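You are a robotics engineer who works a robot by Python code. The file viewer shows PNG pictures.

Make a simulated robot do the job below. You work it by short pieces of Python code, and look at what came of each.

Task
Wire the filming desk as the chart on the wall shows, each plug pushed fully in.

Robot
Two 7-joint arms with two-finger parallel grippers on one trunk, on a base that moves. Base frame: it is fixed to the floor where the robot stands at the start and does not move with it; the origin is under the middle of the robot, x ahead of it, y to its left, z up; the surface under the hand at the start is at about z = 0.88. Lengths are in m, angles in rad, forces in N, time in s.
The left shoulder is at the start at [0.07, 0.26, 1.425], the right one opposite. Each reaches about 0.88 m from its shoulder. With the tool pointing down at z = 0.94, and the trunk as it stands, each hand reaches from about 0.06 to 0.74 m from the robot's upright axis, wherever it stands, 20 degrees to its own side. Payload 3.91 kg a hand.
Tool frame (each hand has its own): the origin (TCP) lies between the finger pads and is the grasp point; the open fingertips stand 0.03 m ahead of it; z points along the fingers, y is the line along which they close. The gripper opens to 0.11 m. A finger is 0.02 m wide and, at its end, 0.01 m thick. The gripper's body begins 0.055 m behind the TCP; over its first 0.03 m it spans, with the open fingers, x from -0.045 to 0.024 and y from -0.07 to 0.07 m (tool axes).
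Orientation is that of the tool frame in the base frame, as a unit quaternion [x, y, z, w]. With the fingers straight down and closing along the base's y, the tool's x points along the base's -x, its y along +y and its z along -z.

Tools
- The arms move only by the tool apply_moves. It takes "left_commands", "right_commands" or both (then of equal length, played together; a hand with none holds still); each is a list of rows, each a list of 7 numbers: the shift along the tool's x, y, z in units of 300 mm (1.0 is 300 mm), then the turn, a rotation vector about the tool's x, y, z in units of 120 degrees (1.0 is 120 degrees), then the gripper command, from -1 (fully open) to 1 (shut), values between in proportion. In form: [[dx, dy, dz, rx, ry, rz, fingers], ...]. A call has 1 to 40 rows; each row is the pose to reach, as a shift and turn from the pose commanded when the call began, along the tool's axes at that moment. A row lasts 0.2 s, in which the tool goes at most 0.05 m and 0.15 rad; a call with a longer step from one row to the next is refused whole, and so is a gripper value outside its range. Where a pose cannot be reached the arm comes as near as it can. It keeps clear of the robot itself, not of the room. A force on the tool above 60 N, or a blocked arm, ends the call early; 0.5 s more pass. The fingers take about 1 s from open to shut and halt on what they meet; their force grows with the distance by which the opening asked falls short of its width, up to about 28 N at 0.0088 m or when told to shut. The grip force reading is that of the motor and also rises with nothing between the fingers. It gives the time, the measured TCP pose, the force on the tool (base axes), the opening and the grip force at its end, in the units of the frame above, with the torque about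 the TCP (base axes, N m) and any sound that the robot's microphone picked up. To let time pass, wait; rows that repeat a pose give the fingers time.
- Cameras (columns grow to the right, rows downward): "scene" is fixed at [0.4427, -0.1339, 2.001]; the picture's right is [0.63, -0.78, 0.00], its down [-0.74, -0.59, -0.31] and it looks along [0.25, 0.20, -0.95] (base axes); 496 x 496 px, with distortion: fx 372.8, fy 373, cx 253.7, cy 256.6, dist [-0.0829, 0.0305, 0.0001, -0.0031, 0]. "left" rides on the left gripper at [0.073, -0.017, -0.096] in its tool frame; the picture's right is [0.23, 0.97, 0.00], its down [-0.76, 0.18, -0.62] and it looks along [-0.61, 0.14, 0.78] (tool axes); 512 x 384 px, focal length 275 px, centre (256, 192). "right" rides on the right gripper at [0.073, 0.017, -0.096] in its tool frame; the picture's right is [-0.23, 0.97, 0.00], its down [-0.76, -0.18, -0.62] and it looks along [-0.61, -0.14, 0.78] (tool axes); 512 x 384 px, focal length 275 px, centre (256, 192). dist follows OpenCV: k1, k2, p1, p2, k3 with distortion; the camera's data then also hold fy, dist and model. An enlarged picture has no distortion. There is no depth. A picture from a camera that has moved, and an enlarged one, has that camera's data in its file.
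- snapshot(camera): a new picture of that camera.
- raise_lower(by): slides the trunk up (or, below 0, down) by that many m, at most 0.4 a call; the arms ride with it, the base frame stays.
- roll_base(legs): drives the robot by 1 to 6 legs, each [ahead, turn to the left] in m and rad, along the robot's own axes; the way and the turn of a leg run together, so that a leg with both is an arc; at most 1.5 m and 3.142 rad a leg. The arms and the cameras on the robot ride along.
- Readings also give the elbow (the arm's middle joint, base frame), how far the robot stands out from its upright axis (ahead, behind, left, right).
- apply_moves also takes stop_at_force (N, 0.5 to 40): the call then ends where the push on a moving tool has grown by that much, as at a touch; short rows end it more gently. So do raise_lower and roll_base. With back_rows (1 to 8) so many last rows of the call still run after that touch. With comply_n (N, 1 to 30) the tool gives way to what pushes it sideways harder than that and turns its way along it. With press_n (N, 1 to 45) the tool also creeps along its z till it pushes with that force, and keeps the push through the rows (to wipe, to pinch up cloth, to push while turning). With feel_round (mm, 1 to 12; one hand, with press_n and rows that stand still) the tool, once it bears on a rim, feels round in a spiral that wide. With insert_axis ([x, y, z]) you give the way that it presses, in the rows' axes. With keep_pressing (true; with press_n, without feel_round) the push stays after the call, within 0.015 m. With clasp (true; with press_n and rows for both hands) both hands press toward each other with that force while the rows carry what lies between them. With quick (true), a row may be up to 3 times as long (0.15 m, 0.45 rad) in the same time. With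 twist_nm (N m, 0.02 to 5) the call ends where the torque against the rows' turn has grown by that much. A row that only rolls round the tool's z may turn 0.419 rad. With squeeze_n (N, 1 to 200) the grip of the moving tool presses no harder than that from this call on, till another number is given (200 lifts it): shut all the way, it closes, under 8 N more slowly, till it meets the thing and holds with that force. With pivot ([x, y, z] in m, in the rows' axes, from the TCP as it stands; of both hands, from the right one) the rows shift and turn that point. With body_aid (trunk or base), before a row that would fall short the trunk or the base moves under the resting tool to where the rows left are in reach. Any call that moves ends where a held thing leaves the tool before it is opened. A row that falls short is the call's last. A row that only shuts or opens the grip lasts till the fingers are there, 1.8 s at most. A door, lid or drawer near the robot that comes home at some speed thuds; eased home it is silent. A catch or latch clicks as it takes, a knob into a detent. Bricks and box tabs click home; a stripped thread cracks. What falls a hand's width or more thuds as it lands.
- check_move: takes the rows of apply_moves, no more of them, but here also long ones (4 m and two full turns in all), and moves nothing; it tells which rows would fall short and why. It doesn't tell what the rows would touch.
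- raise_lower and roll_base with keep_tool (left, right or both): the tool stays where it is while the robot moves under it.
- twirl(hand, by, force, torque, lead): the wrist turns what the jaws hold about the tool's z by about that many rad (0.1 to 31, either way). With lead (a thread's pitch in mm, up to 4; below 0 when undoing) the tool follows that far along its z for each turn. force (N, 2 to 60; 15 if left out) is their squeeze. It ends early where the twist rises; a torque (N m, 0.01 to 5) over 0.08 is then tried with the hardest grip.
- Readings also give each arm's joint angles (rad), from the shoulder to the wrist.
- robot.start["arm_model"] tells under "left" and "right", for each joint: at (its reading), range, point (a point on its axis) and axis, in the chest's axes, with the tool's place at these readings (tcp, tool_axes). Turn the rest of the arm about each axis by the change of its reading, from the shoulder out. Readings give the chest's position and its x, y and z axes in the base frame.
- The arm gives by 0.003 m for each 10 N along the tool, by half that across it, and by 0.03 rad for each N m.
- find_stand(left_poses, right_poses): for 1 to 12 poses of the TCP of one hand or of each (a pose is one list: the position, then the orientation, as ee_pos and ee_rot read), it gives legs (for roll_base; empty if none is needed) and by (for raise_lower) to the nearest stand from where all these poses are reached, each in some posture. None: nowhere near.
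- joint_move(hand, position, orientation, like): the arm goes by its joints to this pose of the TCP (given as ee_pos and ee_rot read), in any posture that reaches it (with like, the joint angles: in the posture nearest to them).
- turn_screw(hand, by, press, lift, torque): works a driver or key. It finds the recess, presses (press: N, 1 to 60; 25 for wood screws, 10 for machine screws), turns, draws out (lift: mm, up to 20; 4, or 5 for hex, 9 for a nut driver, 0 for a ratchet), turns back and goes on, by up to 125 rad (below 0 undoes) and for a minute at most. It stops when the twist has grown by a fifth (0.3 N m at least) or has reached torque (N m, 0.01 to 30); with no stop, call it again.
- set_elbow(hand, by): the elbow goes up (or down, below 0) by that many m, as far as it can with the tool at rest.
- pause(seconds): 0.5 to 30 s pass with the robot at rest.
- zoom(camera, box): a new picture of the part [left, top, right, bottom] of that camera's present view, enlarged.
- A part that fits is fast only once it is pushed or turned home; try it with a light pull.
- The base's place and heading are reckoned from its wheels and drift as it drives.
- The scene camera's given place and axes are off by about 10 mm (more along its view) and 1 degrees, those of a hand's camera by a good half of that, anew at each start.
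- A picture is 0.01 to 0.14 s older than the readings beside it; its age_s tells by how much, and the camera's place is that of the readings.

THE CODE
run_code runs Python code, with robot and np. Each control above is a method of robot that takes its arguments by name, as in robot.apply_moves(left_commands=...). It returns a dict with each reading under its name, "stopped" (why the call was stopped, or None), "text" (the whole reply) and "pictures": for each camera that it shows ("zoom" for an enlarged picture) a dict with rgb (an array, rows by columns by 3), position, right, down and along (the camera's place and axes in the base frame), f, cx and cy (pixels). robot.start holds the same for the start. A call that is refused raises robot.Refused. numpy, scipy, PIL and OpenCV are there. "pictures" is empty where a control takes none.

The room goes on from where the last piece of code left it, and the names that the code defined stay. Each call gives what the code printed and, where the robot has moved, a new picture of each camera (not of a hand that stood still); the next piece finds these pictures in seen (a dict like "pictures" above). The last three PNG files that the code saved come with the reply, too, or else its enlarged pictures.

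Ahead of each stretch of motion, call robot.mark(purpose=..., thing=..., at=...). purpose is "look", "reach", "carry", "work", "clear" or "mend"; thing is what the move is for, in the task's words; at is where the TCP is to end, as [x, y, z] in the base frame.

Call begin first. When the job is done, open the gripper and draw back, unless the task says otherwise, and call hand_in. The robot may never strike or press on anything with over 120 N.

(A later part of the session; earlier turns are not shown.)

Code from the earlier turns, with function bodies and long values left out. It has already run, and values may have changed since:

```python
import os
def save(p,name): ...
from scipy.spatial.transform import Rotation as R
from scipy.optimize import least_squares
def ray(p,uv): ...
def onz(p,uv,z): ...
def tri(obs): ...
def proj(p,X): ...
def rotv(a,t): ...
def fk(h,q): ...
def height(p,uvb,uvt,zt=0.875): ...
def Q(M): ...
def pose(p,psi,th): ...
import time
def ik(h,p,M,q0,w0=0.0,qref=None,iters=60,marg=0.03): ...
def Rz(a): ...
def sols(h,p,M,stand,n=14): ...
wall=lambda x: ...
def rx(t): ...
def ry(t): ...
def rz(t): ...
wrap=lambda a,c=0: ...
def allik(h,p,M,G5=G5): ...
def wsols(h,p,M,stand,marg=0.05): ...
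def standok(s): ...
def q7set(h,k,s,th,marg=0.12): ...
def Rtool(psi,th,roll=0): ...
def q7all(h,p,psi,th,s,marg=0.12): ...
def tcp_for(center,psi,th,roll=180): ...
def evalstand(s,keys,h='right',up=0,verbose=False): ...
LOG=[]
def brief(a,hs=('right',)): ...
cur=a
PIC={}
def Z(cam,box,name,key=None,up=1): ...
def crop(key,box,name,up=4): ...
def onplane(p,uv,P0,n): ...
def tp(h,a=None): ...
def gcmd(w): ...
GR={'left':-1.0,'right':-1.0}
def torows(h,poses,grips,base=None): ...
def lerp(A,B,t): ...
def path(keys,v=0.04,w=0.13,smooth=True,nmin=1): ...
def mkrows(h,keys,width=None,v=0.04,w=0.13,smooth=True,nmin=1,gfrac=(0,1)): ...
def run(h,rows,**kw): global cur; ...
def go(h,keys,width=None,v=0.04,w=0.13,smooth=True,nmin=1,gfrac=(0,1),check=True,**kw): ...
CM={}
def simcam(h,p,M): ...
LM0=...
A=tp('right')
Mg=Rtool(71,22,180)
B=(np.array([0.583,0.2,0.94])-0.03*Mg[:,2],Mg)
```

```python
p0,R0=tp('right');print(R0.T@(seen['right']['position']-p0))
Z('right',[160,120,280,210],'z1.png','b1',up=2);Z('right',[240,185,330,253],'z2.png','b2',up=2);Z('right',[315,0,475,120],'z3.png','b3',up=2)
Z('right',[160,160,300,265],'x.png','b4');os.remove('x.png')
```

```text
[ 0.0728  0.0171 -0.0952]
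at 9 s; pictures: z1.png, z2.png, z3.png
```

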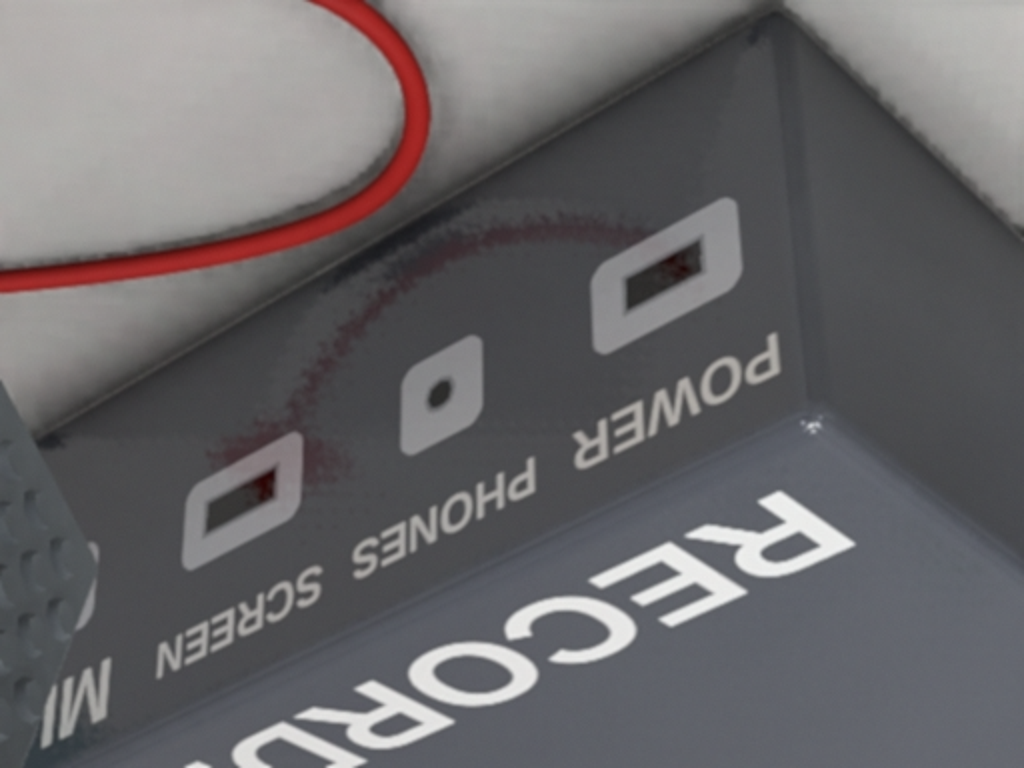

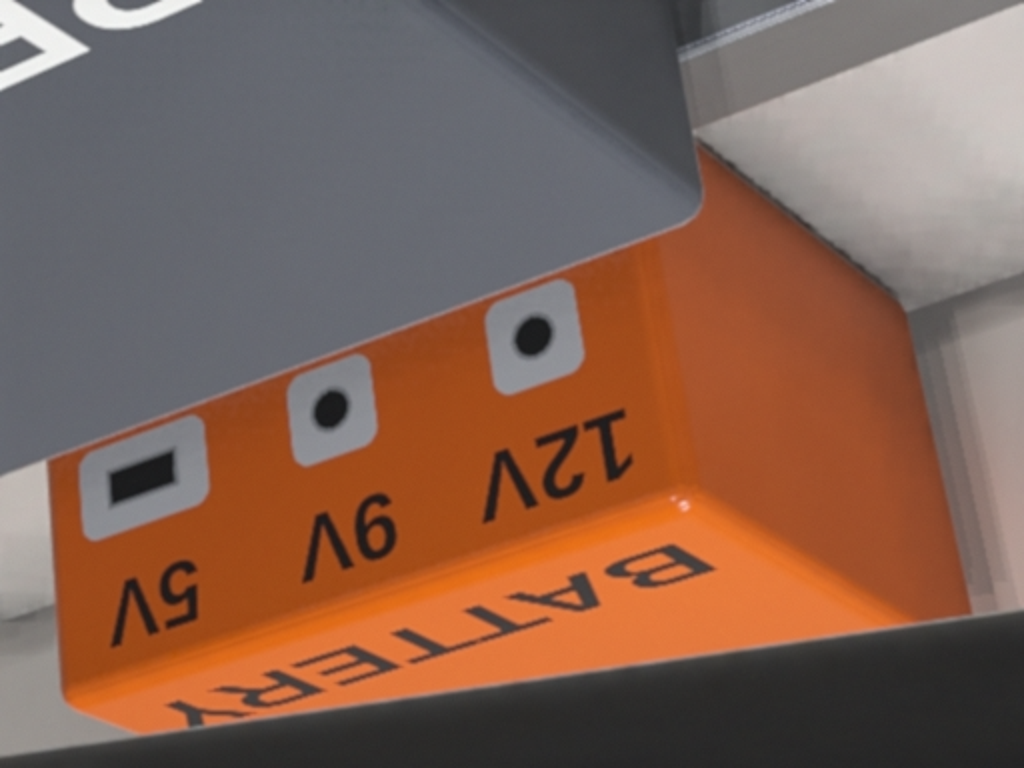

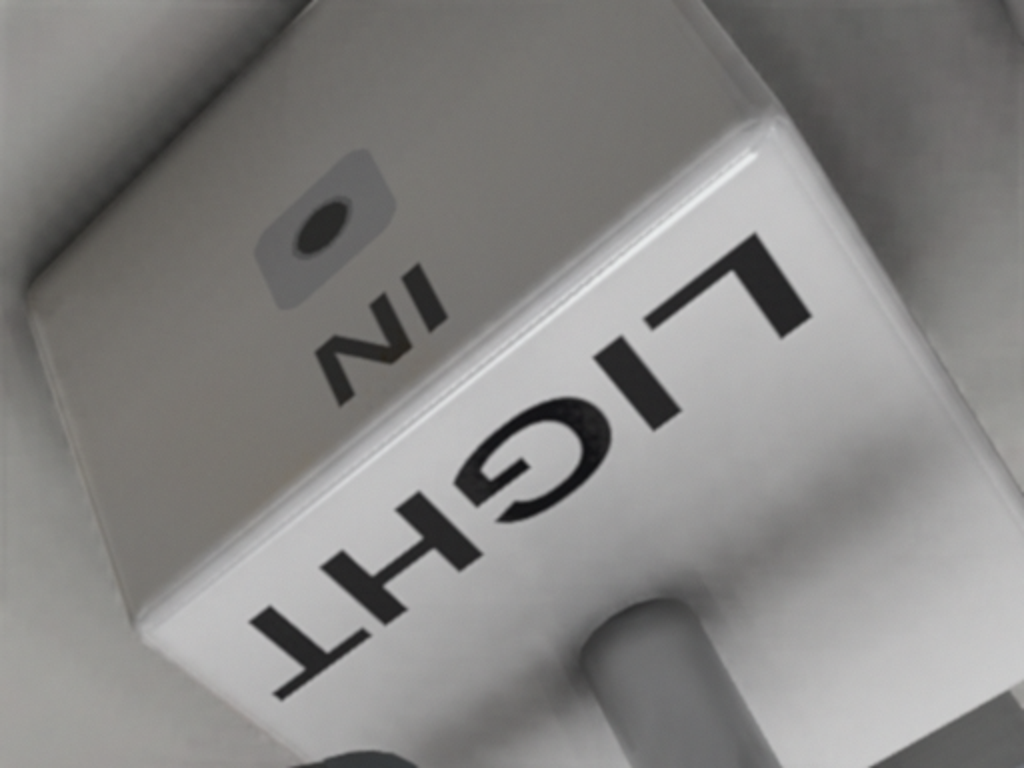

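```python
a=go('right',[(np.array([0.578,0.18,1.015]),Rtool(-62,1))],width=0.085)
p0,R0=tp('right')
Z('right',[300,0,460,120],'z1.png','c1',up=2);print(R0.T@(PIC['c1']['position']-p0))
Z('right',[200,20,320,110],'z2.png','c2',up=2)
```

```text
t=11.4 stop=None 
 right p=[0.5787 0.179  1.0158] F=[-0.3 -0.2  0.2] T=[ 0.01 -0.01  0.  ] w=0.0852 gf=0.2 q=[ 1.56  0.34 -2.19  2.15 -1.05 -0.34 -1.84] E=[ 0.65  -0.002  1.401]
right joints allow a turn about the tool's z of: [4.887, -1.222]
 rows 8 err mm [ 0.7 -1.   0.8] rot [ 0.0003 -0.0014  0.0016] chest z 1.4234
[ 0.0739  0.016  -0.0963]
at 11 s; pictures: scene, right, z1.png, z2.png
```

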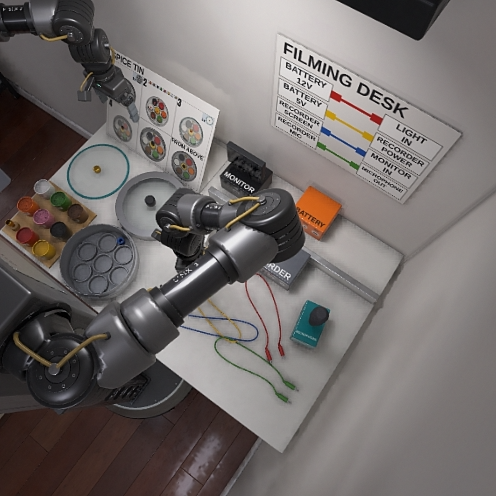

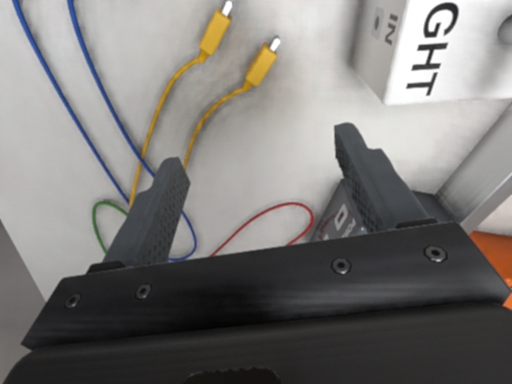

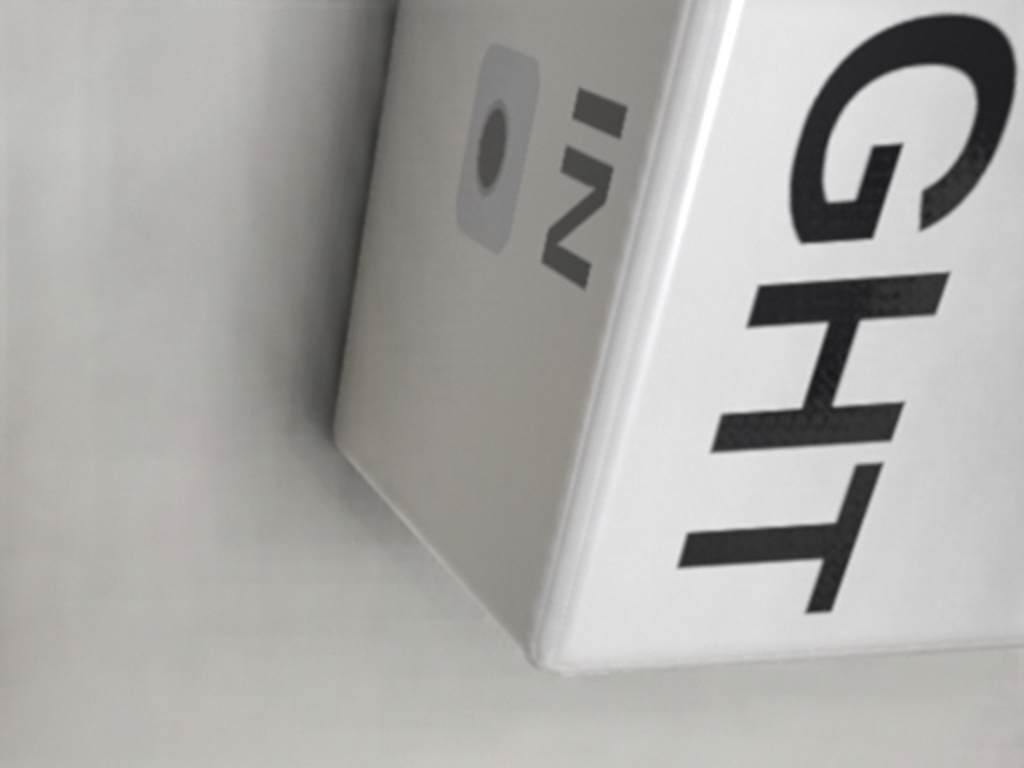

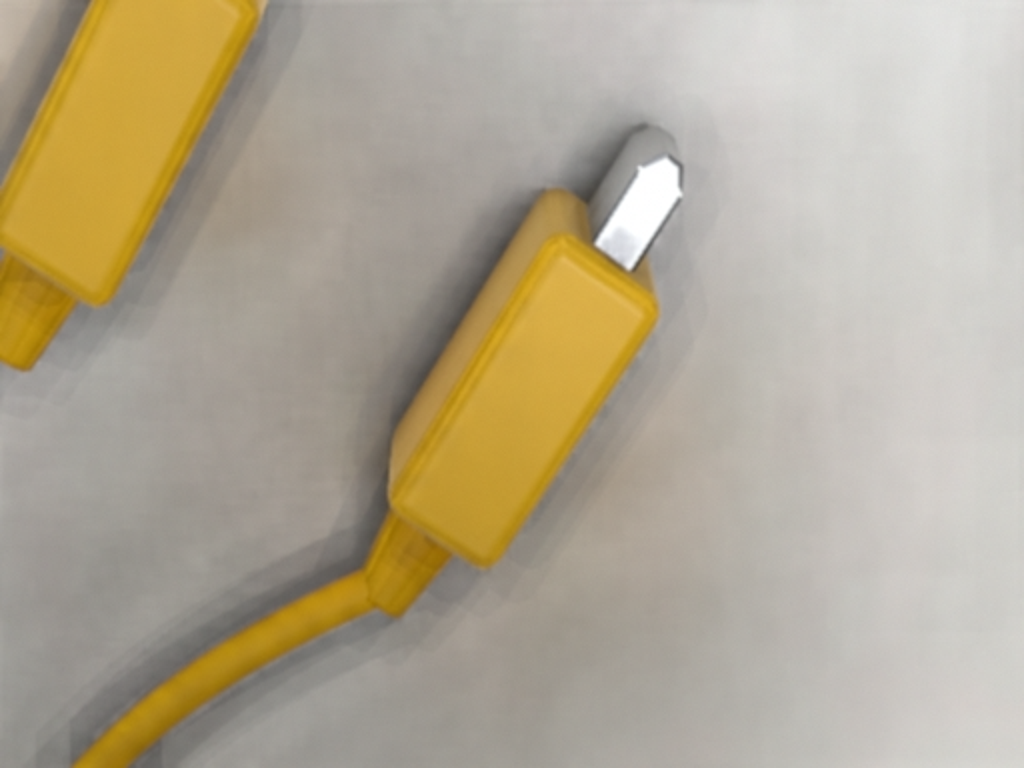

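```python
Z('right',[300,170,400,245],'z1.png','c3',up=2)
Z('right',[120,130,220,205],'z2.png','f_l1',up=2);Z('right',[300,105,400,180],'z3.png','f_r1',up=2)
Z('right',[175,0,275,75],'x.png','c4');os.remove('x.png')
TP={}
TP['f0']=([0.5679,0.229,1.1278],0.1098);TP['f1']=(cur['right_ee_pos'],cur['right_width'])
```

```text
at 11 s; pictures: z1.png, z2.png, z3.png
```

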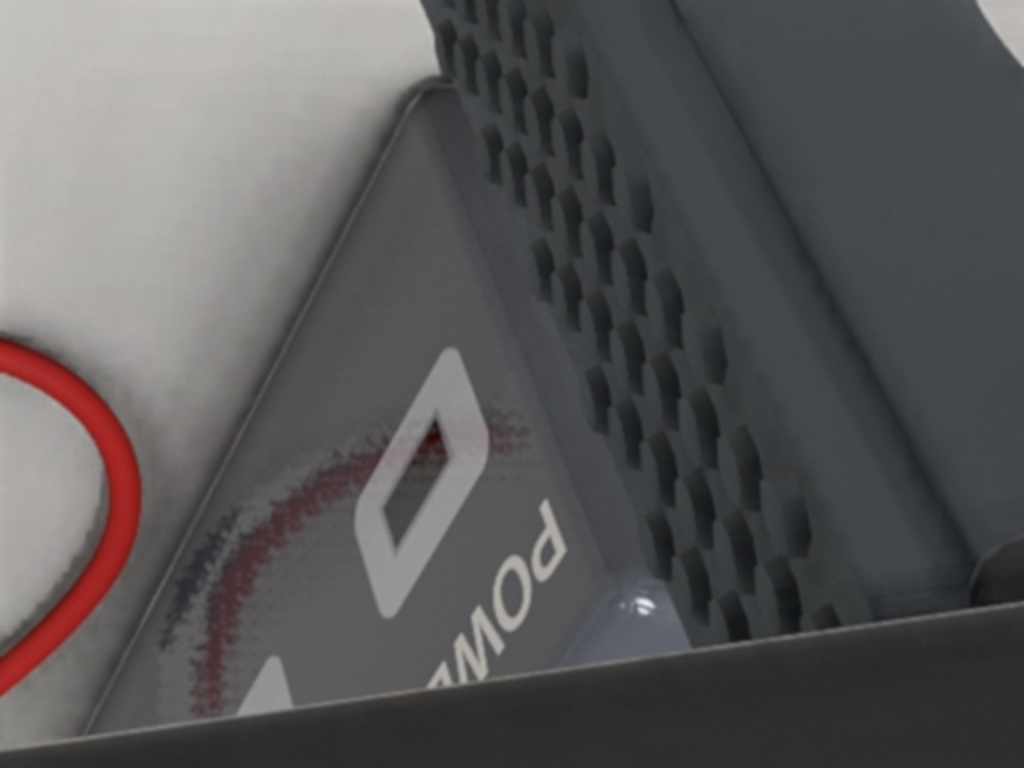

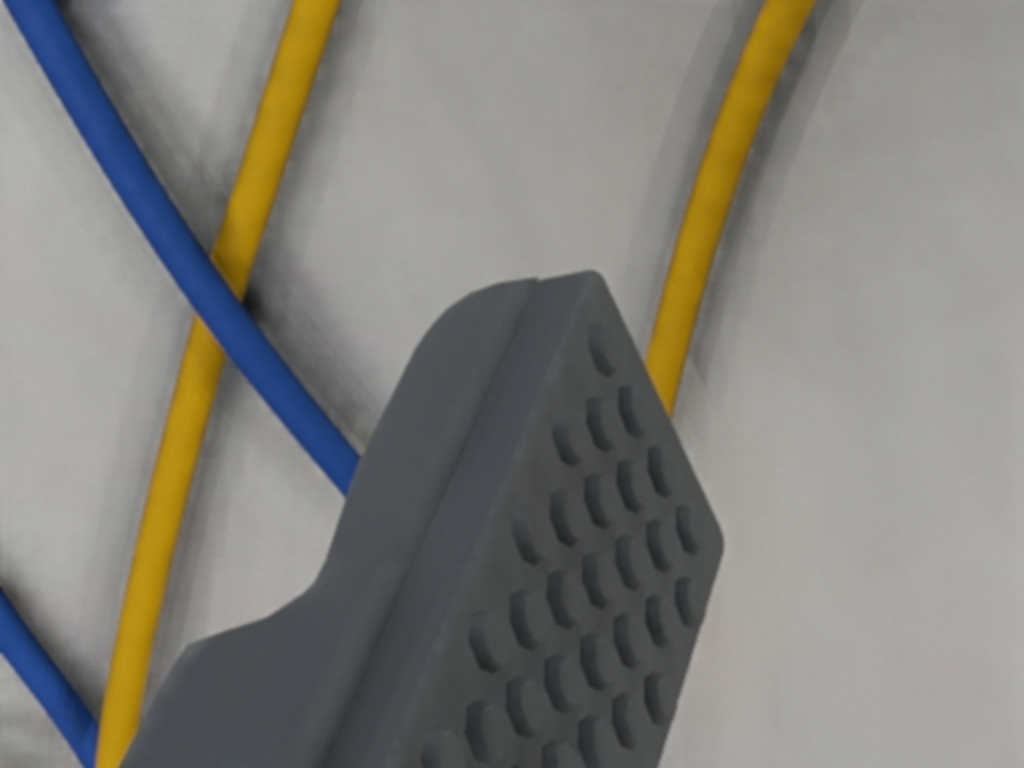

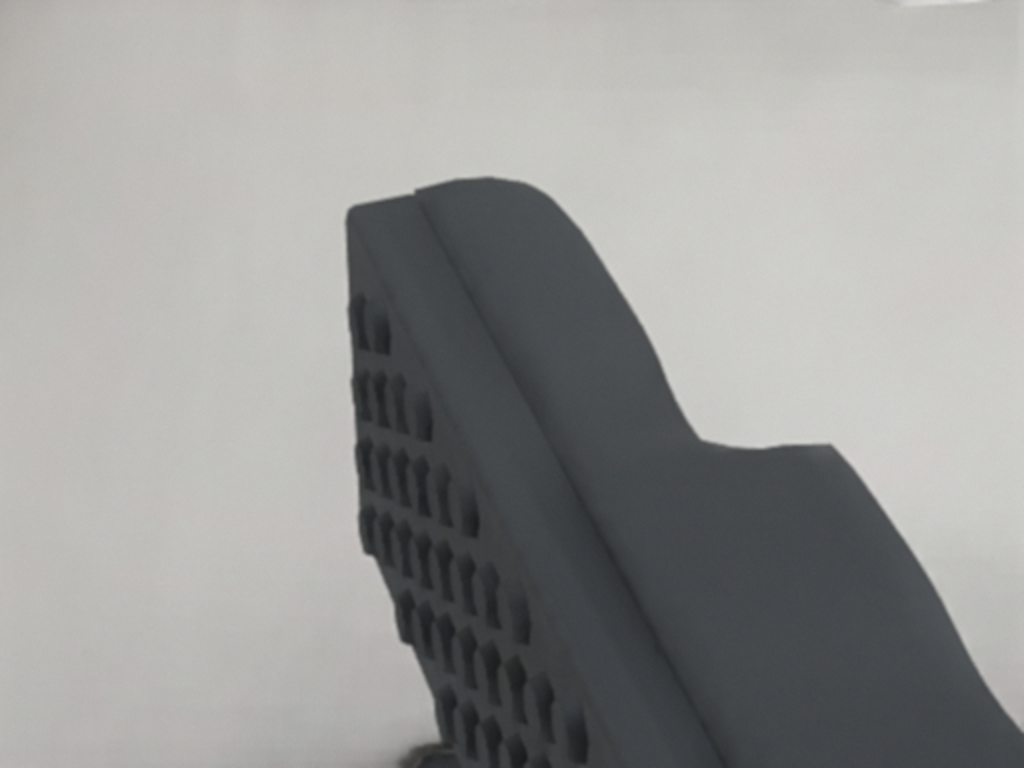

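```python
def tipc(p,M): return np.array(p)-0.03*M[:,2]
Mg=Rtool(72,22,180)
a=go('right',[(tipc([0.582,0.205,0.925],Mg),Mg)],width=0.034)
p0,R0=tp('right')
Z('right',[200,90,340,195],'z1.png','d1',up=2);print(R0.T@(PIC['d1']['position']-p0))
TP['f2']=(cur['right_ee_pos'],cur['right_width'])
```

```text
t=13.3 stop=None 
 right p=[0.5785 0.194  0.9523] F=[ 0.6 -0.2  0. ] T=[0.02 0.   0.  ] w=0.0342 gf=0.1 q=[ 1.25  0.65 -2.1   2.07 -0.57 -0.57 -1.68] E=[ 0.59  -0.115  1.306]
right joints allow a turn about the tool's z of: [4.712, -1.396]
 rows 8 err mm [-0.0272 -0.3118 -0.5155] rot [-0.004  -0.0016 -0.0015] chest z 1.4228
[ 0.0722  0.0178 -0.0965]
at 13 s; pictures: scene, right, z1.png
```

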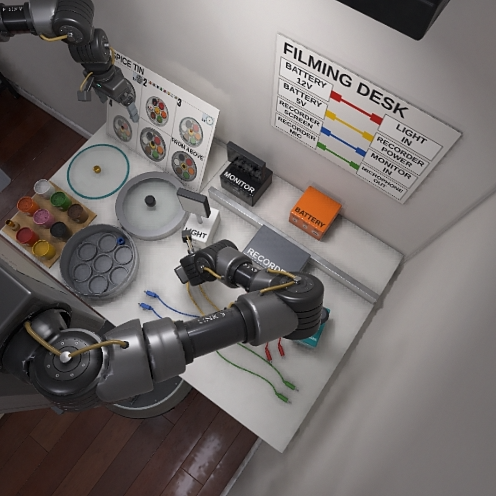

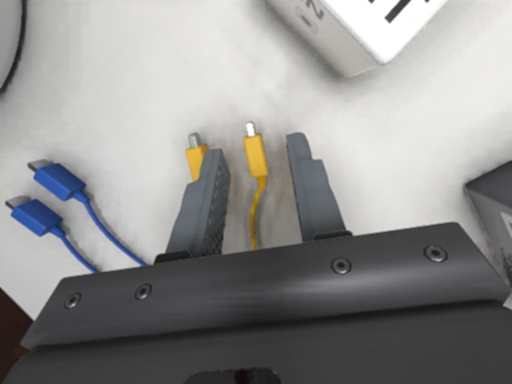

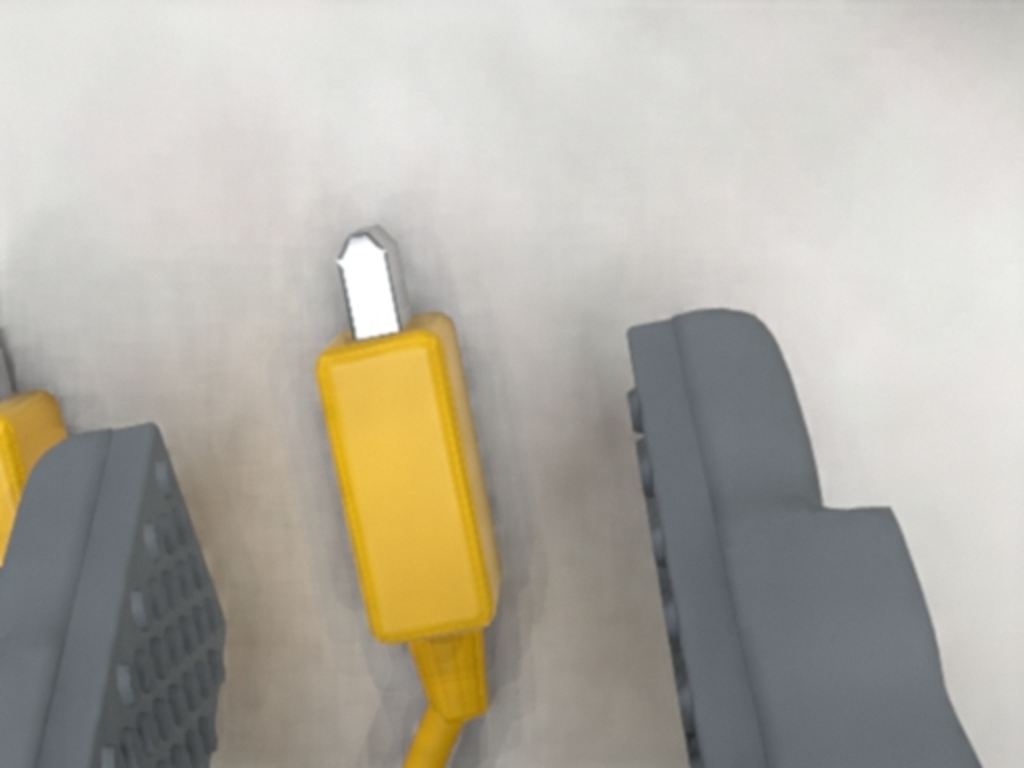

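```python
Z('right',[290,0,450,120],'z1.png','d2',up=2);Z('right',[0,140,140,245],'z2.png','d3',up=2)
crop('a2',(0,0,512,384),'z3.png',2)
```

```text
at 13 s; pictures: z1.png, z2.png, z3.png
```

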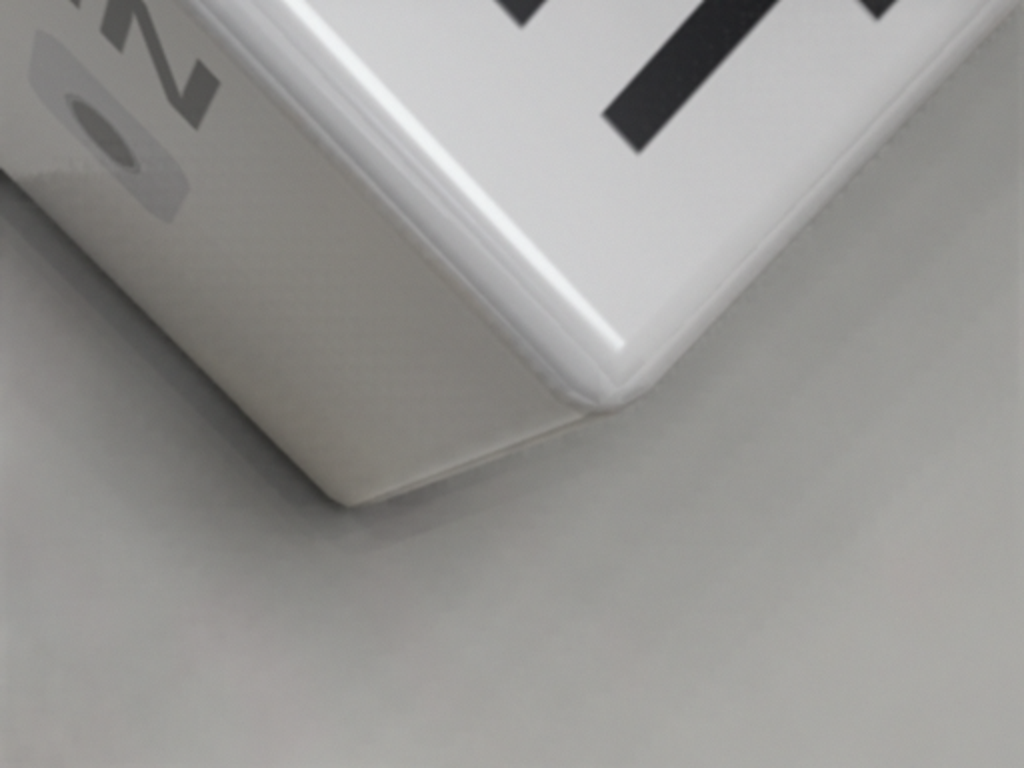

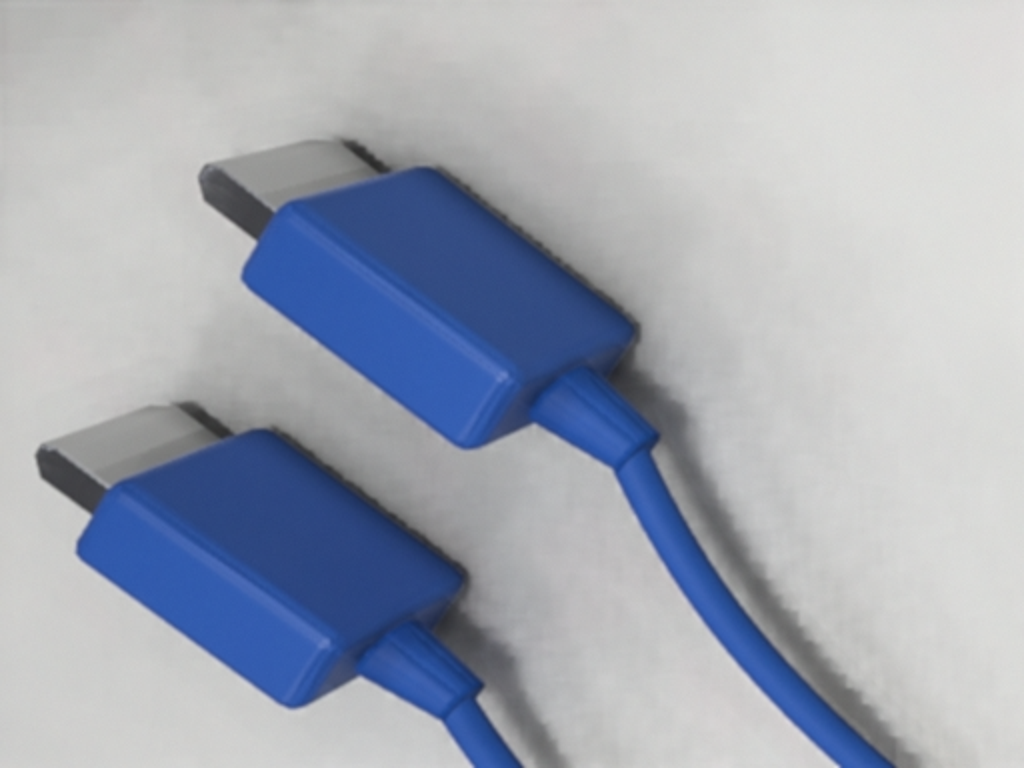

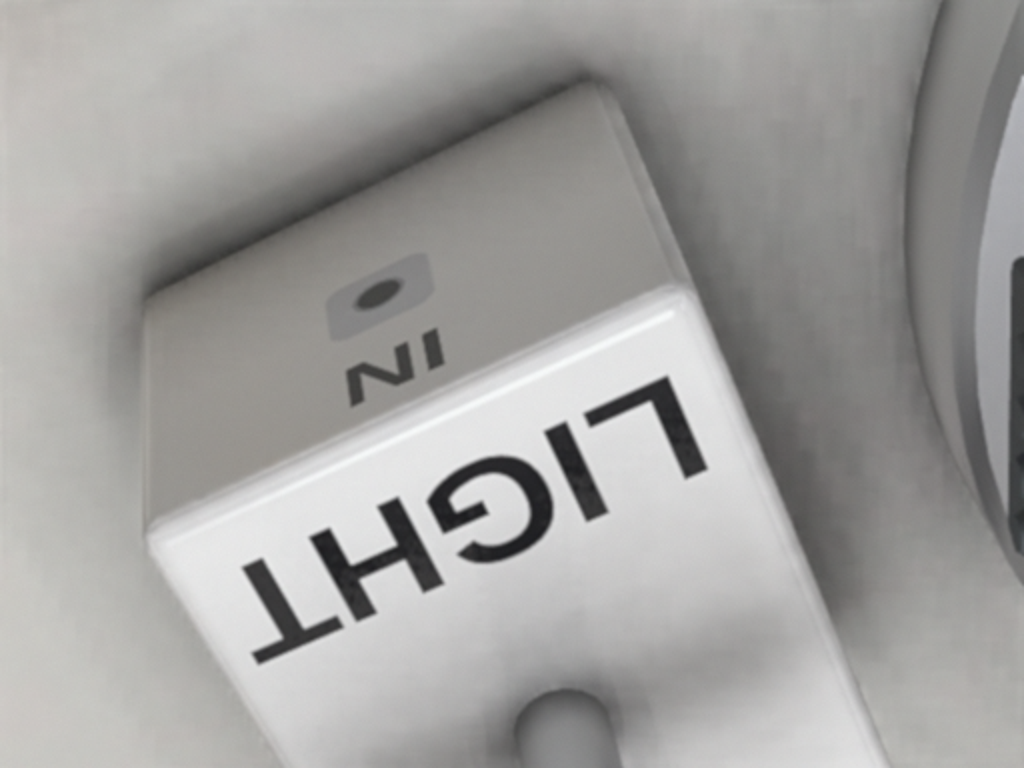

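```python
CM={'left':(np.array([0.0727,-0.017,-0.096]),CM['left'][1]),'right':(np.array([0.0727,0.017,-0.096]),CM['right'][1])}
OBS=[]
def ob(name,*lst):
    for e in lst:
        key,u,v=e[:3];s=e[3] if len(e)>3 else 1
        OBS.append((name,key,u/s,v/s))
ob('LIGHT',('a2',379,294,2),('b3',322,228,2),('c1',492,148,2),('d2',104,133,2),('z5',241,263),('z11',209,404))
ob('Tbo',('a2',242,566,2),('b3',248,621,2),('c1',677,567,2),('d2',638,154,2))
ob('Tbi',('a2',264,556,2),('b3',269,604,2),('c1',686,533,2),('d2',602,115,2))
ob('Tto',('a2',251,654,2),('b3',272,693,2),('c1',805,613,2),('d2',878,21,2))
ob('Lbl',('a2',668,376,2),('b3',755,232,2),('z5',309,306))
ob('Lto',('a2',708,469,2),('b3',811,317,2),('z5',311,335))
ob('Hbo',('a2',309,538,2),('b3',319,567,2),('c1',711,452,2),('d2',522,27,2))
ob('Nbr',('a2',347,371,2),('b3',315,350,2),('c1',542,261,2),('d2',197,130,2))
ob('POWER',('b1',664,276,2),('c3',416,484,2),('f_l0',375,249),('z1',77.7,239.2))
ob('PHONES',('b1',440,394,2),('z4',287,183),('z1',148.7,287.5))
ob('SCREEN',('b1',242,502,2),('f_l0',96,301),('a1',188,124),('z4',178.3,165.5),('z1',221,339))
ob('MIC',('a1',104,139.5),('z4',65.3,147.5),('z1',293,384))
ob('Rbl',('b1',783,490,2),('a1',371,157),('z1',74,190))
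ob('12V',('b2',533,336,2),('z2',102.8,321.3));ob('9V',('b2',331,410,2),('z2',174.3,366.3));ob('5V',('b2',143,478,2),('z2',246.3,412))
ob('y1apex',('a3',340.8,318.8),('c2',667,157,2),('d1',360,235,2))
ob('y1top',('a3',243,307),('c2',523,403,2),('d1',406,487,2),('z15',206,265),('z7',389.9,114.9))
ob('b1top',('d3',378,327,2),('z7',125.1,258.1));ob('b2top',('d3',205,596,2),('z7',91.3,332.4))
ob('OUT',('z10',190,376),('z6',281,306))
ob('r1c',('z8',244,122),('z6',317,197));ob('r2c',('z8',170,149),('z6',343,145));ob('g1c',('z8',299,330),('z6',152,134));ob('g2c',('z8',257,403),('z6',119,75))
FOB=[('f_l0',295,157,-1,0,0.1098),('f_r0',147,104,1,0,0.1098),('f_l1',597/2,270/2,-1,0,0.0852),('f_r1',348/2,208/2,1,0,0.0852),('d1',155/2,423/2,-1,0,0.0342),('d1',627/2,328/2,1,0,0.0342),
     ('f_l0',364,285,-1,1,0.1098),('f_l1',724/2,540/2,-1,1,0.0852),('d1',226/2,632/2,-1,1,0.0342)]
CAL={'scene':np.zeros(6),'left':np.zeros(6),'right':np.zeros(6)};ST={0:np.zeros(6),1:np.zeros(6)};VW={}
def vkey(p): return (p['cam'],)+tuple(np.round(p['position'],4))
def camT(p,cal=None,st=None,vw=None):
    cal=cal or CAL;st=st or ST;vw=VW if vw is None else vw
    C=np.c_[p['right'],p['down'],p['along']];u,_,vt=np.linalg.svd(C);C=u@vt;o=np.array(p['position'],float)
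    d=cal[p['cam']];o=o+C@d[3:];C=C@R.from_rotvec(d[:3]).as_matrix()
    if p['cam']!='scene':
        e=vw.get(vkey(p))
        if e is not None:o=o+e[3:];C=R.from_rotvec(e[:3]).as_matrix()@C
        s=st[p['stand']];B=R.from_rotvec(s[:3]).as_matrix();c0=np.array([0.6,0.1,0.9]);o=B@(o-c0)+c0+s[3:];C=B@C
    return o,C
def cc(key):
    p=PIC[key] if isinstance(key,str) else key
    o,C=camT(p);q=dict(p);q.update(position=o,right=C[:,0],down=C[:,1],along=C[:,2]);return q
def ctool(key,cal=None):
    "camera of a picture in its hand's tool frame"
    p=PIC[key] if isinstance(key,str) else key
    t,C=CM[p['cam']];d=(cal or CAL)[p['cam']];o=t+C@d[3:];C=C@R.from_rotvec(d[:3]).as_matrix()
    q=dict(p);q.update(position=o,right=C[:,0],down=C[:,1],along=C[:,2]);return q
LM={};EXTRA=[]
def BA(sv=(0.0007,0.0004),verbose=True):
    global CAL,ST,VW,FP
    names=sorted(set(o[0] for o in OBS));keys=sorted(set(o[1] for o in OBS));views=sorted(set(vkey(PIC[k]) for k in keys if PIC[k]['cam']!='scene'))
    for n in names:
        if n not in LM:LM[n]=tri([(cc(k),(u,v)) for m,k,u,v in OBS if m==n])[0]
    sts=[s for s in ST if s!=1]
    x0=np.r_[CAL['scene'],CAL['left'],CAL['right'],np.concatenate([ST[s] for s in sts]),FP,np.concatenate([VW.get(v,np.zeros(6)) for v in views]),np.concatenate([LM[n] for n in names])]
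    def un(x):
        cal={'scene':x[:6],'left':x[6:12],'right':x[12:18]};i=18;st={1:np.zeros(6)}
        for s in sts:st[s]=x[i:i+6];i+=6
        fp=x[i:i+4];i+=4;vw={}
        for v in views:vw[v]=x[i:i+6];i+=6
        return cal,st,fp,vw,dict(zip(names,x[i:].reshape(-1,3)))
    def res(x,split=False):
        cal,st,fp,vw,lm=un(x);T={k:camT(PIC[k],cal,st,vw) for k in keys};r=[]
        for n,k,u,v in OBS:
            o,C=T[k];d=C.T@(lm[n]-o);p=PIC[k];r.append([p['cx']+p['f']*d[0]/d[2]-u,p['cy']+p['f']*d[1]/d[2]-v])
        rf=[]
        for k,u,v,s,rear,w in FOB:
            X=np.array([fp[1] if rear else fp[0],s*(w/2+fp[2]),fp[3]]);rf.append(proj(ctool(k,cal),X)-[u,v])
        if split:return np.array(r),np.array(rf)
        pr=[cal['scene']/np.r_[[.017]*3,[.015]*3],cal['left']/np.r_[[.01]*3,[.005]*3],cal['right']/np.r_[[.01]*3,[.005]*3]]
        pr+=[st[s]/np.array([.001,.001,.03,.02,.02,.001]) for s in sts]+[[(fp[0]+fp[1])/0.0005,(fp[0]-0.01)/0.002,(fp[2]-0.0005)/0.001,(fp[3]-0.03)/0.001]]
        pr+=[vw[v]/np.r_[[sv[0]]*3,[sv[1]]*3] for v in views]+[np.atleast_1d(f(lm)) for f in EXTRA]
        return np.r_[np.ravel(r)/0.8,np.ravel(rf)/1.0,np.concatenate(pr)]
    s=least_squares(res,x0,loss='soft_l1',f_scale=2.0,x_scale=0.001,max_nfev=30)
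    CAL,ST,FP,VW,lm=un(s.x);LM.update(lm);r,rf=res(s.x,True)
    sd=np.sqrt(np.diag(np.linalg.inv(s.jac.T@s.jac)))
    if verbose:
        print('cost',s.cost,'rms',np.sqrt((r**2).mean()),'finger rms',np.sqrt((rf**2).mean()),'FP',FP)
        print('CAL',CAL,'sd right',sd[12:18]);print('ST',ST)
        for v in views:print(v[0],np.array(v[1:]),(1000*VW[v]).round(1))
        for o,e in zip(OBS,r):
            if np.abs(e).max()>2.2:print('big',o,e)
        sl=sd[-3*len(names):].reshape(-1,3)
        for n,e in zip(names,sl):print(n,LM[n],(1000*e).round(1))
FP=np.array([0.01,-0.01,0.0005,0.03])
t0=time.time();BA();print(time.time()-t0)
```

```text
cost 50.673050549109426 rms 0.4604990578515007 finger rms 1.505863591796059 FP [ 0.0093 -0.0096  0.0006  0.0298]
CAL {'scene': array([-0.014 ,  0.0094, -0.0017, -0.0107, -0.006 ,  0.0199]), 'left': array([ 0.0082, -0.0045, -0.0053,  0.0015, -0.0052,  0.0005]), 'right': array([-0.0108,  0.0055, -0.0064, -0.0012, -0.0016, -0.0096])} sd right [0.0026 0.0022 0.001  0.0004 0.0006 0.0007]
ST {1: array([0., 0., 0., 0., 0., 0.]), 0: array([-0.0001, -0.    ,  0.0007, -0.0009,  0.0013, -0.0002])}
left [0.5129 0.2233 1.2588] [-0.  0.  0. -0.  0. -0.]
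right [ 0.2932 -0.11    1.2226] [ 0. -0. -0.  0. -0. -0.]
right [0.4874 0.225  1.1213] [-0.   0.  -0.3 -0.3 -0.1  0.3]
right [0.4943 0.2388 1.2222] [ 0.4  0.1 -0.2 -0.1  0.5  0.1]
right [0.5571 0.2532 1.1108] [ 0.  -0.2  0.2  1.3 -0.5 -0.9]
right [0.6048 0.2182 1.0688] [-0.1  0.1  0.5 -0.3  0.1  0.2]
big ('SCREEN', 'z1', 221.0, 339.0) [-0.0965 -2.8628]
big ('Rbl', 'a1', 371.0, 157.0) [2.2855 0.267 ]
12V [0.8857 0.0586 0.9211] [1.8 1.1 1.7]
5V [ 0.8906 -0.0164  0.9212] [1.9 1.4 1.8]
9V [0.8882 0.0211 0.9212] [1.8 1.3 1.7]
Hbo [0.6538 0.2365 0.9543] [0.6 0.4 1. ]
LIGHT [0.6371 0.2503 0.9195] [0.5 0.4 1.1]
Lbl [0.6372 0.2848 0.9542] [0.8 0.5 1.2]
Lto [0.6519 0.2898 0.9541] [0.8 0.5 1.2]
MIC [ 0.7003 -0.0348  0.9206] [0.9 1.3 1.5]
Nbr [0.6396 0.2443 0.9356] [0.5 0.4 1. ]
OUT [ 0.5992 -0.1817  0.9218] [1.2 2.1 3.5]
PHONES [0.6952 0.0481 0.9205] [0.8 0.9 1.3]
POWER [0.6925 0.09   0.921 ] [0.7 0.8 1.3]
Rbl [0.7023 0.0998 0.9552] [0.9 0.8 1.2]
SCREEN [0.698  0.0065 0.9202] [0.8 1.1 1.4]
Tbi [0.656  0.2298 0.9541] [0.6 0.4 1.1]
Tbo [0.6571 0.2269 0.9541] [0.6 0.4 1.1]
Tto [0.6712 0.2263 0.9542] [0.7 0.4 1.1]
b1top [0.4384 0.2547 0.8992] [0.9 0.5 1.3]
b2top [0.4007 0.242  0.8991] [1.1 0.5 1.4]
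g1c [ 0.4902 -0.2287  0.8854] [1.3 2.4 4.4]
g2c [ 0.4515 -0.2327  0.8871] [1.5 2.4 4.8]
r1c [ 0.5505 -0.1493  0.8879] [1.  1.9 3.9]
r2c [ 0.5176 -0.1286  0.8889] [1.  1.7 4. ]
y1apex [0.5843 0.2218 0.8935] [0.4 0.4 1.2]
y1top [0.5773 0.2007 0.8976] [0.4 0.4 1.1]
15.95388126373291
at 13 s; pictures: none, as the robot has not moved
```

```python
nL=np.array([np.cos(np.radians(18.5)),np.sin(np.radians(18.5)),0]);d=LM['POWER']-LM['MIC'];psiR=np.degrees(np.arctan2(-d[0],d[1]));nR=np.array([np.cos(np.radians(psiR)),np.sin(np.radians(psiR)),0])
d=LM['Lbl']-LM['Tbo'];print('light heading',np.degrees(np.arctan2(-d[0],d[1])),'rec',psiR)
print([onplane(cc('c1'),uv,LM['LIGHT'],nL) for uv in [(397/2,5/2),(338/2,400/2)]],[onplane(cc('a2'),uv,LM['LIGHT'],nL) for uv in [(560/2,90/2),(180/2,280/2)]],[onplane(cc('b3'),uv,LM['LIGHT'],nL) for uv in [(300/2,15/2),(60/2,252/2)]])
print([onplane(cc('b1'),uv,LM['POWER'],nR) for uv in [(730/2,32/2),(80/2,410/2)]])
ZT=0.8798
def tcam(h,p=None):
    p=p or robot.snapshot(camera=h)['pictures'][h]
    C=np.c_[p['right'],p['down'],p['along']];u,_,vt=np.linalg.svd(C@CM[h][1].T);M=u@vt
    return np.array(p['position'])-M@CM[h][0],M
def tp(h,a=None):
    a_=a or cur
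    p,M=np.array(a_[h+'_ee_pos'],float),R.from_quat(a_[h+'_ee_rot']).as_matrix()
    if a is not None:return p,M
    p2,M2=tcam(h);return lerp((p,M),(p2,M2),0.6)
print(tp('right',cur)[0],tcam('right')[0],R.from_matrix(tp('right',cur)[1].T@tcam('right')[1]).as_rotvec())
for i,a in enumerate(LOG):
    if 'right' in a['pictures']:
        print(i,tp('right',a)[0],tcam('right',a['pictures']['right'])[0])
    ch=np.array(a['chest axes']).T;t,Rr,_,_=fk('right',a['right_joint angles']);print('   fk',ch@t+a['chest position'])
print([onz(cc('d1'),np.array(uv)/2,ZT+0.018) for uv in [(315,355),(437,328),(493,622),(378,644)]])
```

```text
light heading 18.907753232365803 rec 3.591287163638694
[array([0.6345, 0.2579, 0.8837]), array([0.6472, 0.2199, 0.8855])] [array([0.6266, 0.2815, 0.8817]), array([0.6469, 0.2209, 0.8837])] [array([0.6345, 0.2581, 0.8831]), array([0.6468, 0.2212, 0.8829])]
[array([0.6916, 0.1042, 0.8842]), array([ 0.7003, -0.0351,  0.8832])]
[0.5785 0.194  0.9523] [0.5792 0.1933 0.9525] [-0.0012  0.0022  0.0002]
   fk [0.5679 0.2272 1.1265]
   fk [0.5765 0.1748 1.0589]
   fk [0.5785 0.1786 1.0155]
   fk [0.5795 0.1951 0.9527]
[array([0.5762, 0.2149, 0.8978]), array([0.5868, 0.2116, 0.8978]), array([0.5781, 0.1859, 0.8978]), array([0.5678, 0.1892, 0.8978])]
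at 13 s; pictures: none, as the robot has not moved
```

```python
ZT=0.8802;UP=np.array([0,0,1.])
def fdir(psi): return np.array([np.cos(np.radians(psi)),np.sin(np.radians(psi)),0])
def rdir(psi): return np.array([np.sin(np.radians(psi)),-np.cos(np.radians(psi)),0])
def tiprows(c,psi,th,side,wopen,half=0.0055,hgt=0.018):
    "c: plug body centre (xy), side=+1 tips to the plug's right"
    M=Rtool(psi,th,180);f=fdir(psi);s=side*rdir(psi);t=np.radians(th)
    b=np.r_[c[:2],ZT]+f*(0.0095*np.cos(t)-0.002)+UP*0.0095*np.sin(t)+s*(wopen/2-half)
    k=hgt/0.018
    K=lambda ds,h:(tipc(b+s*ds+UP*h,M),M)
    ps=path([tp('right'),K(-0.0045,hgt+0.008),K(-0.004,0.0125*k)],v=0.02,nmin=3)
    ps+=[K(ds*k,h*k) for ds,h in [(-0.001,0.012),(0.002,0.0135),(0.0055,0.0158),(0.009,0.0172),(0.0125,0.018),(0.016,0.0185),(0.0175,0.019)]]
    return torows('right',ps,[gcmd(wopen)]*len(ps)),ps
c=np.array([0.5772,0.2005])
rows,ps=tiprows(c,72,22,+1,0.034)
print(np.array([p for p,M in ps]))
robot.mark(purpose="work",thing="yellow plug (tip it flat to match the level socket)",at=ps[-1][0].tolist())
a=run('right',rows)
Z('right',[180,80,340,200],'z1.png','e1',up=2)
```

```text
[[0.5805 0.1938 0.9454]
 [0.5825 0.194  0.9312]
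 [0.583  0.194  0.9241]
 [0.5858 0.193  0.9236]
 [0.5887 0.1921 0.9251]
 [0.592  0.191  0.9274]
 [0.5953 0.19   0.9288]
 [0.5987 0.1889 0.9296]
 [0.602  0.1878 0.9301]
 [0.6034 0.1873 0.9306]]
t=15.6 stop=None 
 right p=[0.6037 0.1892 0.9313] F=[-0.4 -0.1  0.2] T=[ 0.02 -0.01 -0.01] w=0.0342 gf=0.1 q=[ 1.21  0.66 -2.08  1.95 -0.52 -0.48 -1.78] E=[ 0.585 -0.114  1.295]
right joints allow a turn about the tool's z of: [4.887, -1.396]
at 16 s; pictures: scene, right, z1.png
```

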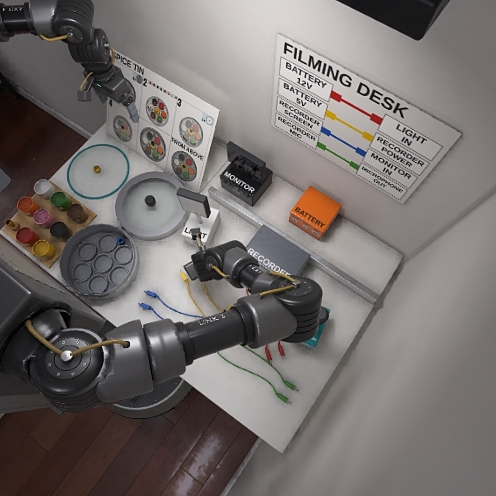

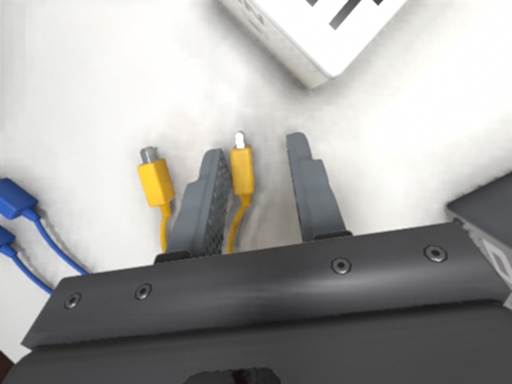

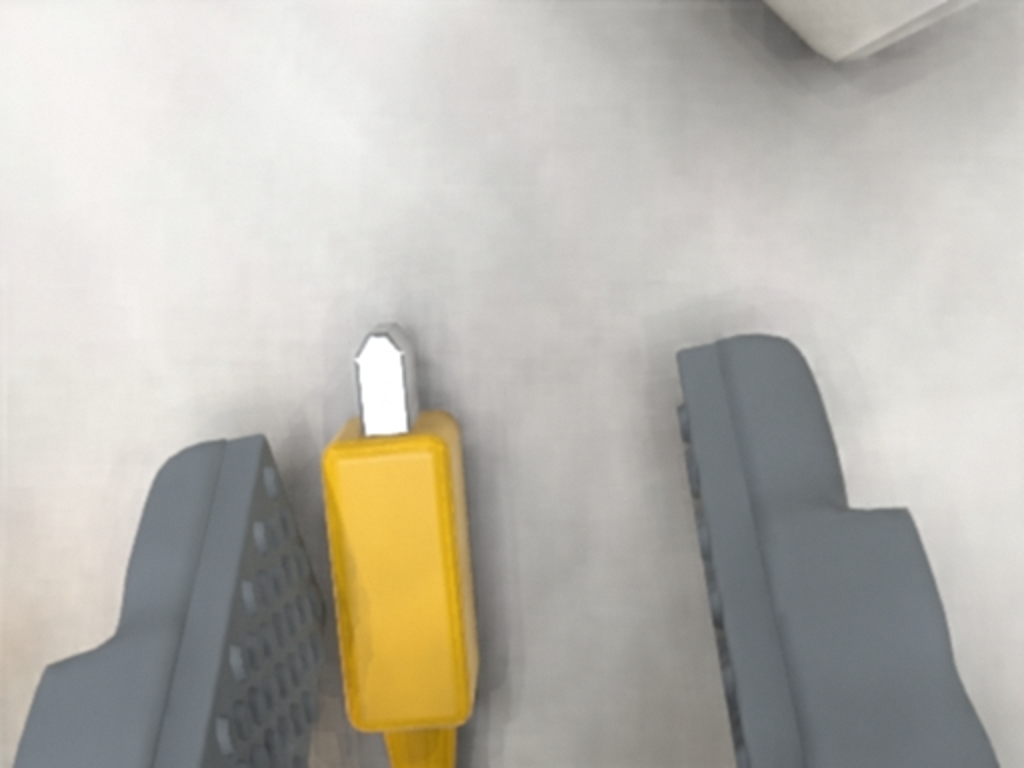

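```python
c4=[onz(cc('e1'),np.array(uv)/2,0.8978) for uv in [(322,447),(445,433),(472,724),(352,731)]];print(c4)
c=np.mean(c4,0);d=(c4[0]+c4[1]-c4[2]-c4[3]);print(c,np.degrees(np.arctan2(d[1],d[0])),(c-[0.5772,0.2005,0])@rdir(72),(c-[0.5772,0.2005,0])@fdir(72))
p,M=tcam('right');print(p,[M.T@(x-p) for x in c4], p+M@np.array([-0.0096,-0.0171,0.0298]))
Z('right',[190,120,290,260],'z1.png','e2',up=2)
Z('right',[120,135,220,260],'z2.png','e3',up=2)
```

```text
[array([0.5944, 0.2081, 0.8978]), array([0.6048, 0.2038, 0.8978]), array([0.5933, 0.1789, 0.8978]), array([0.5829, 0.1837, 0.8978])]
[0.5938 0.1936 0.8978] 64.98579520284015 0.017932821009446365 -0.0013949523504984173
[0.6034 0.1874 0.9298] [array([ 0.0035, -0.0148,  0.0361]), array([ 0.0027, -0.0036,  0.0357]), array([-0.0225, -0.0068,  0.0254]), array([-0.0213, -0.0182,  0.0259])] [0.5877 0.195  0.8986]
at 16 s; pictures: z1.png, z2.png
```

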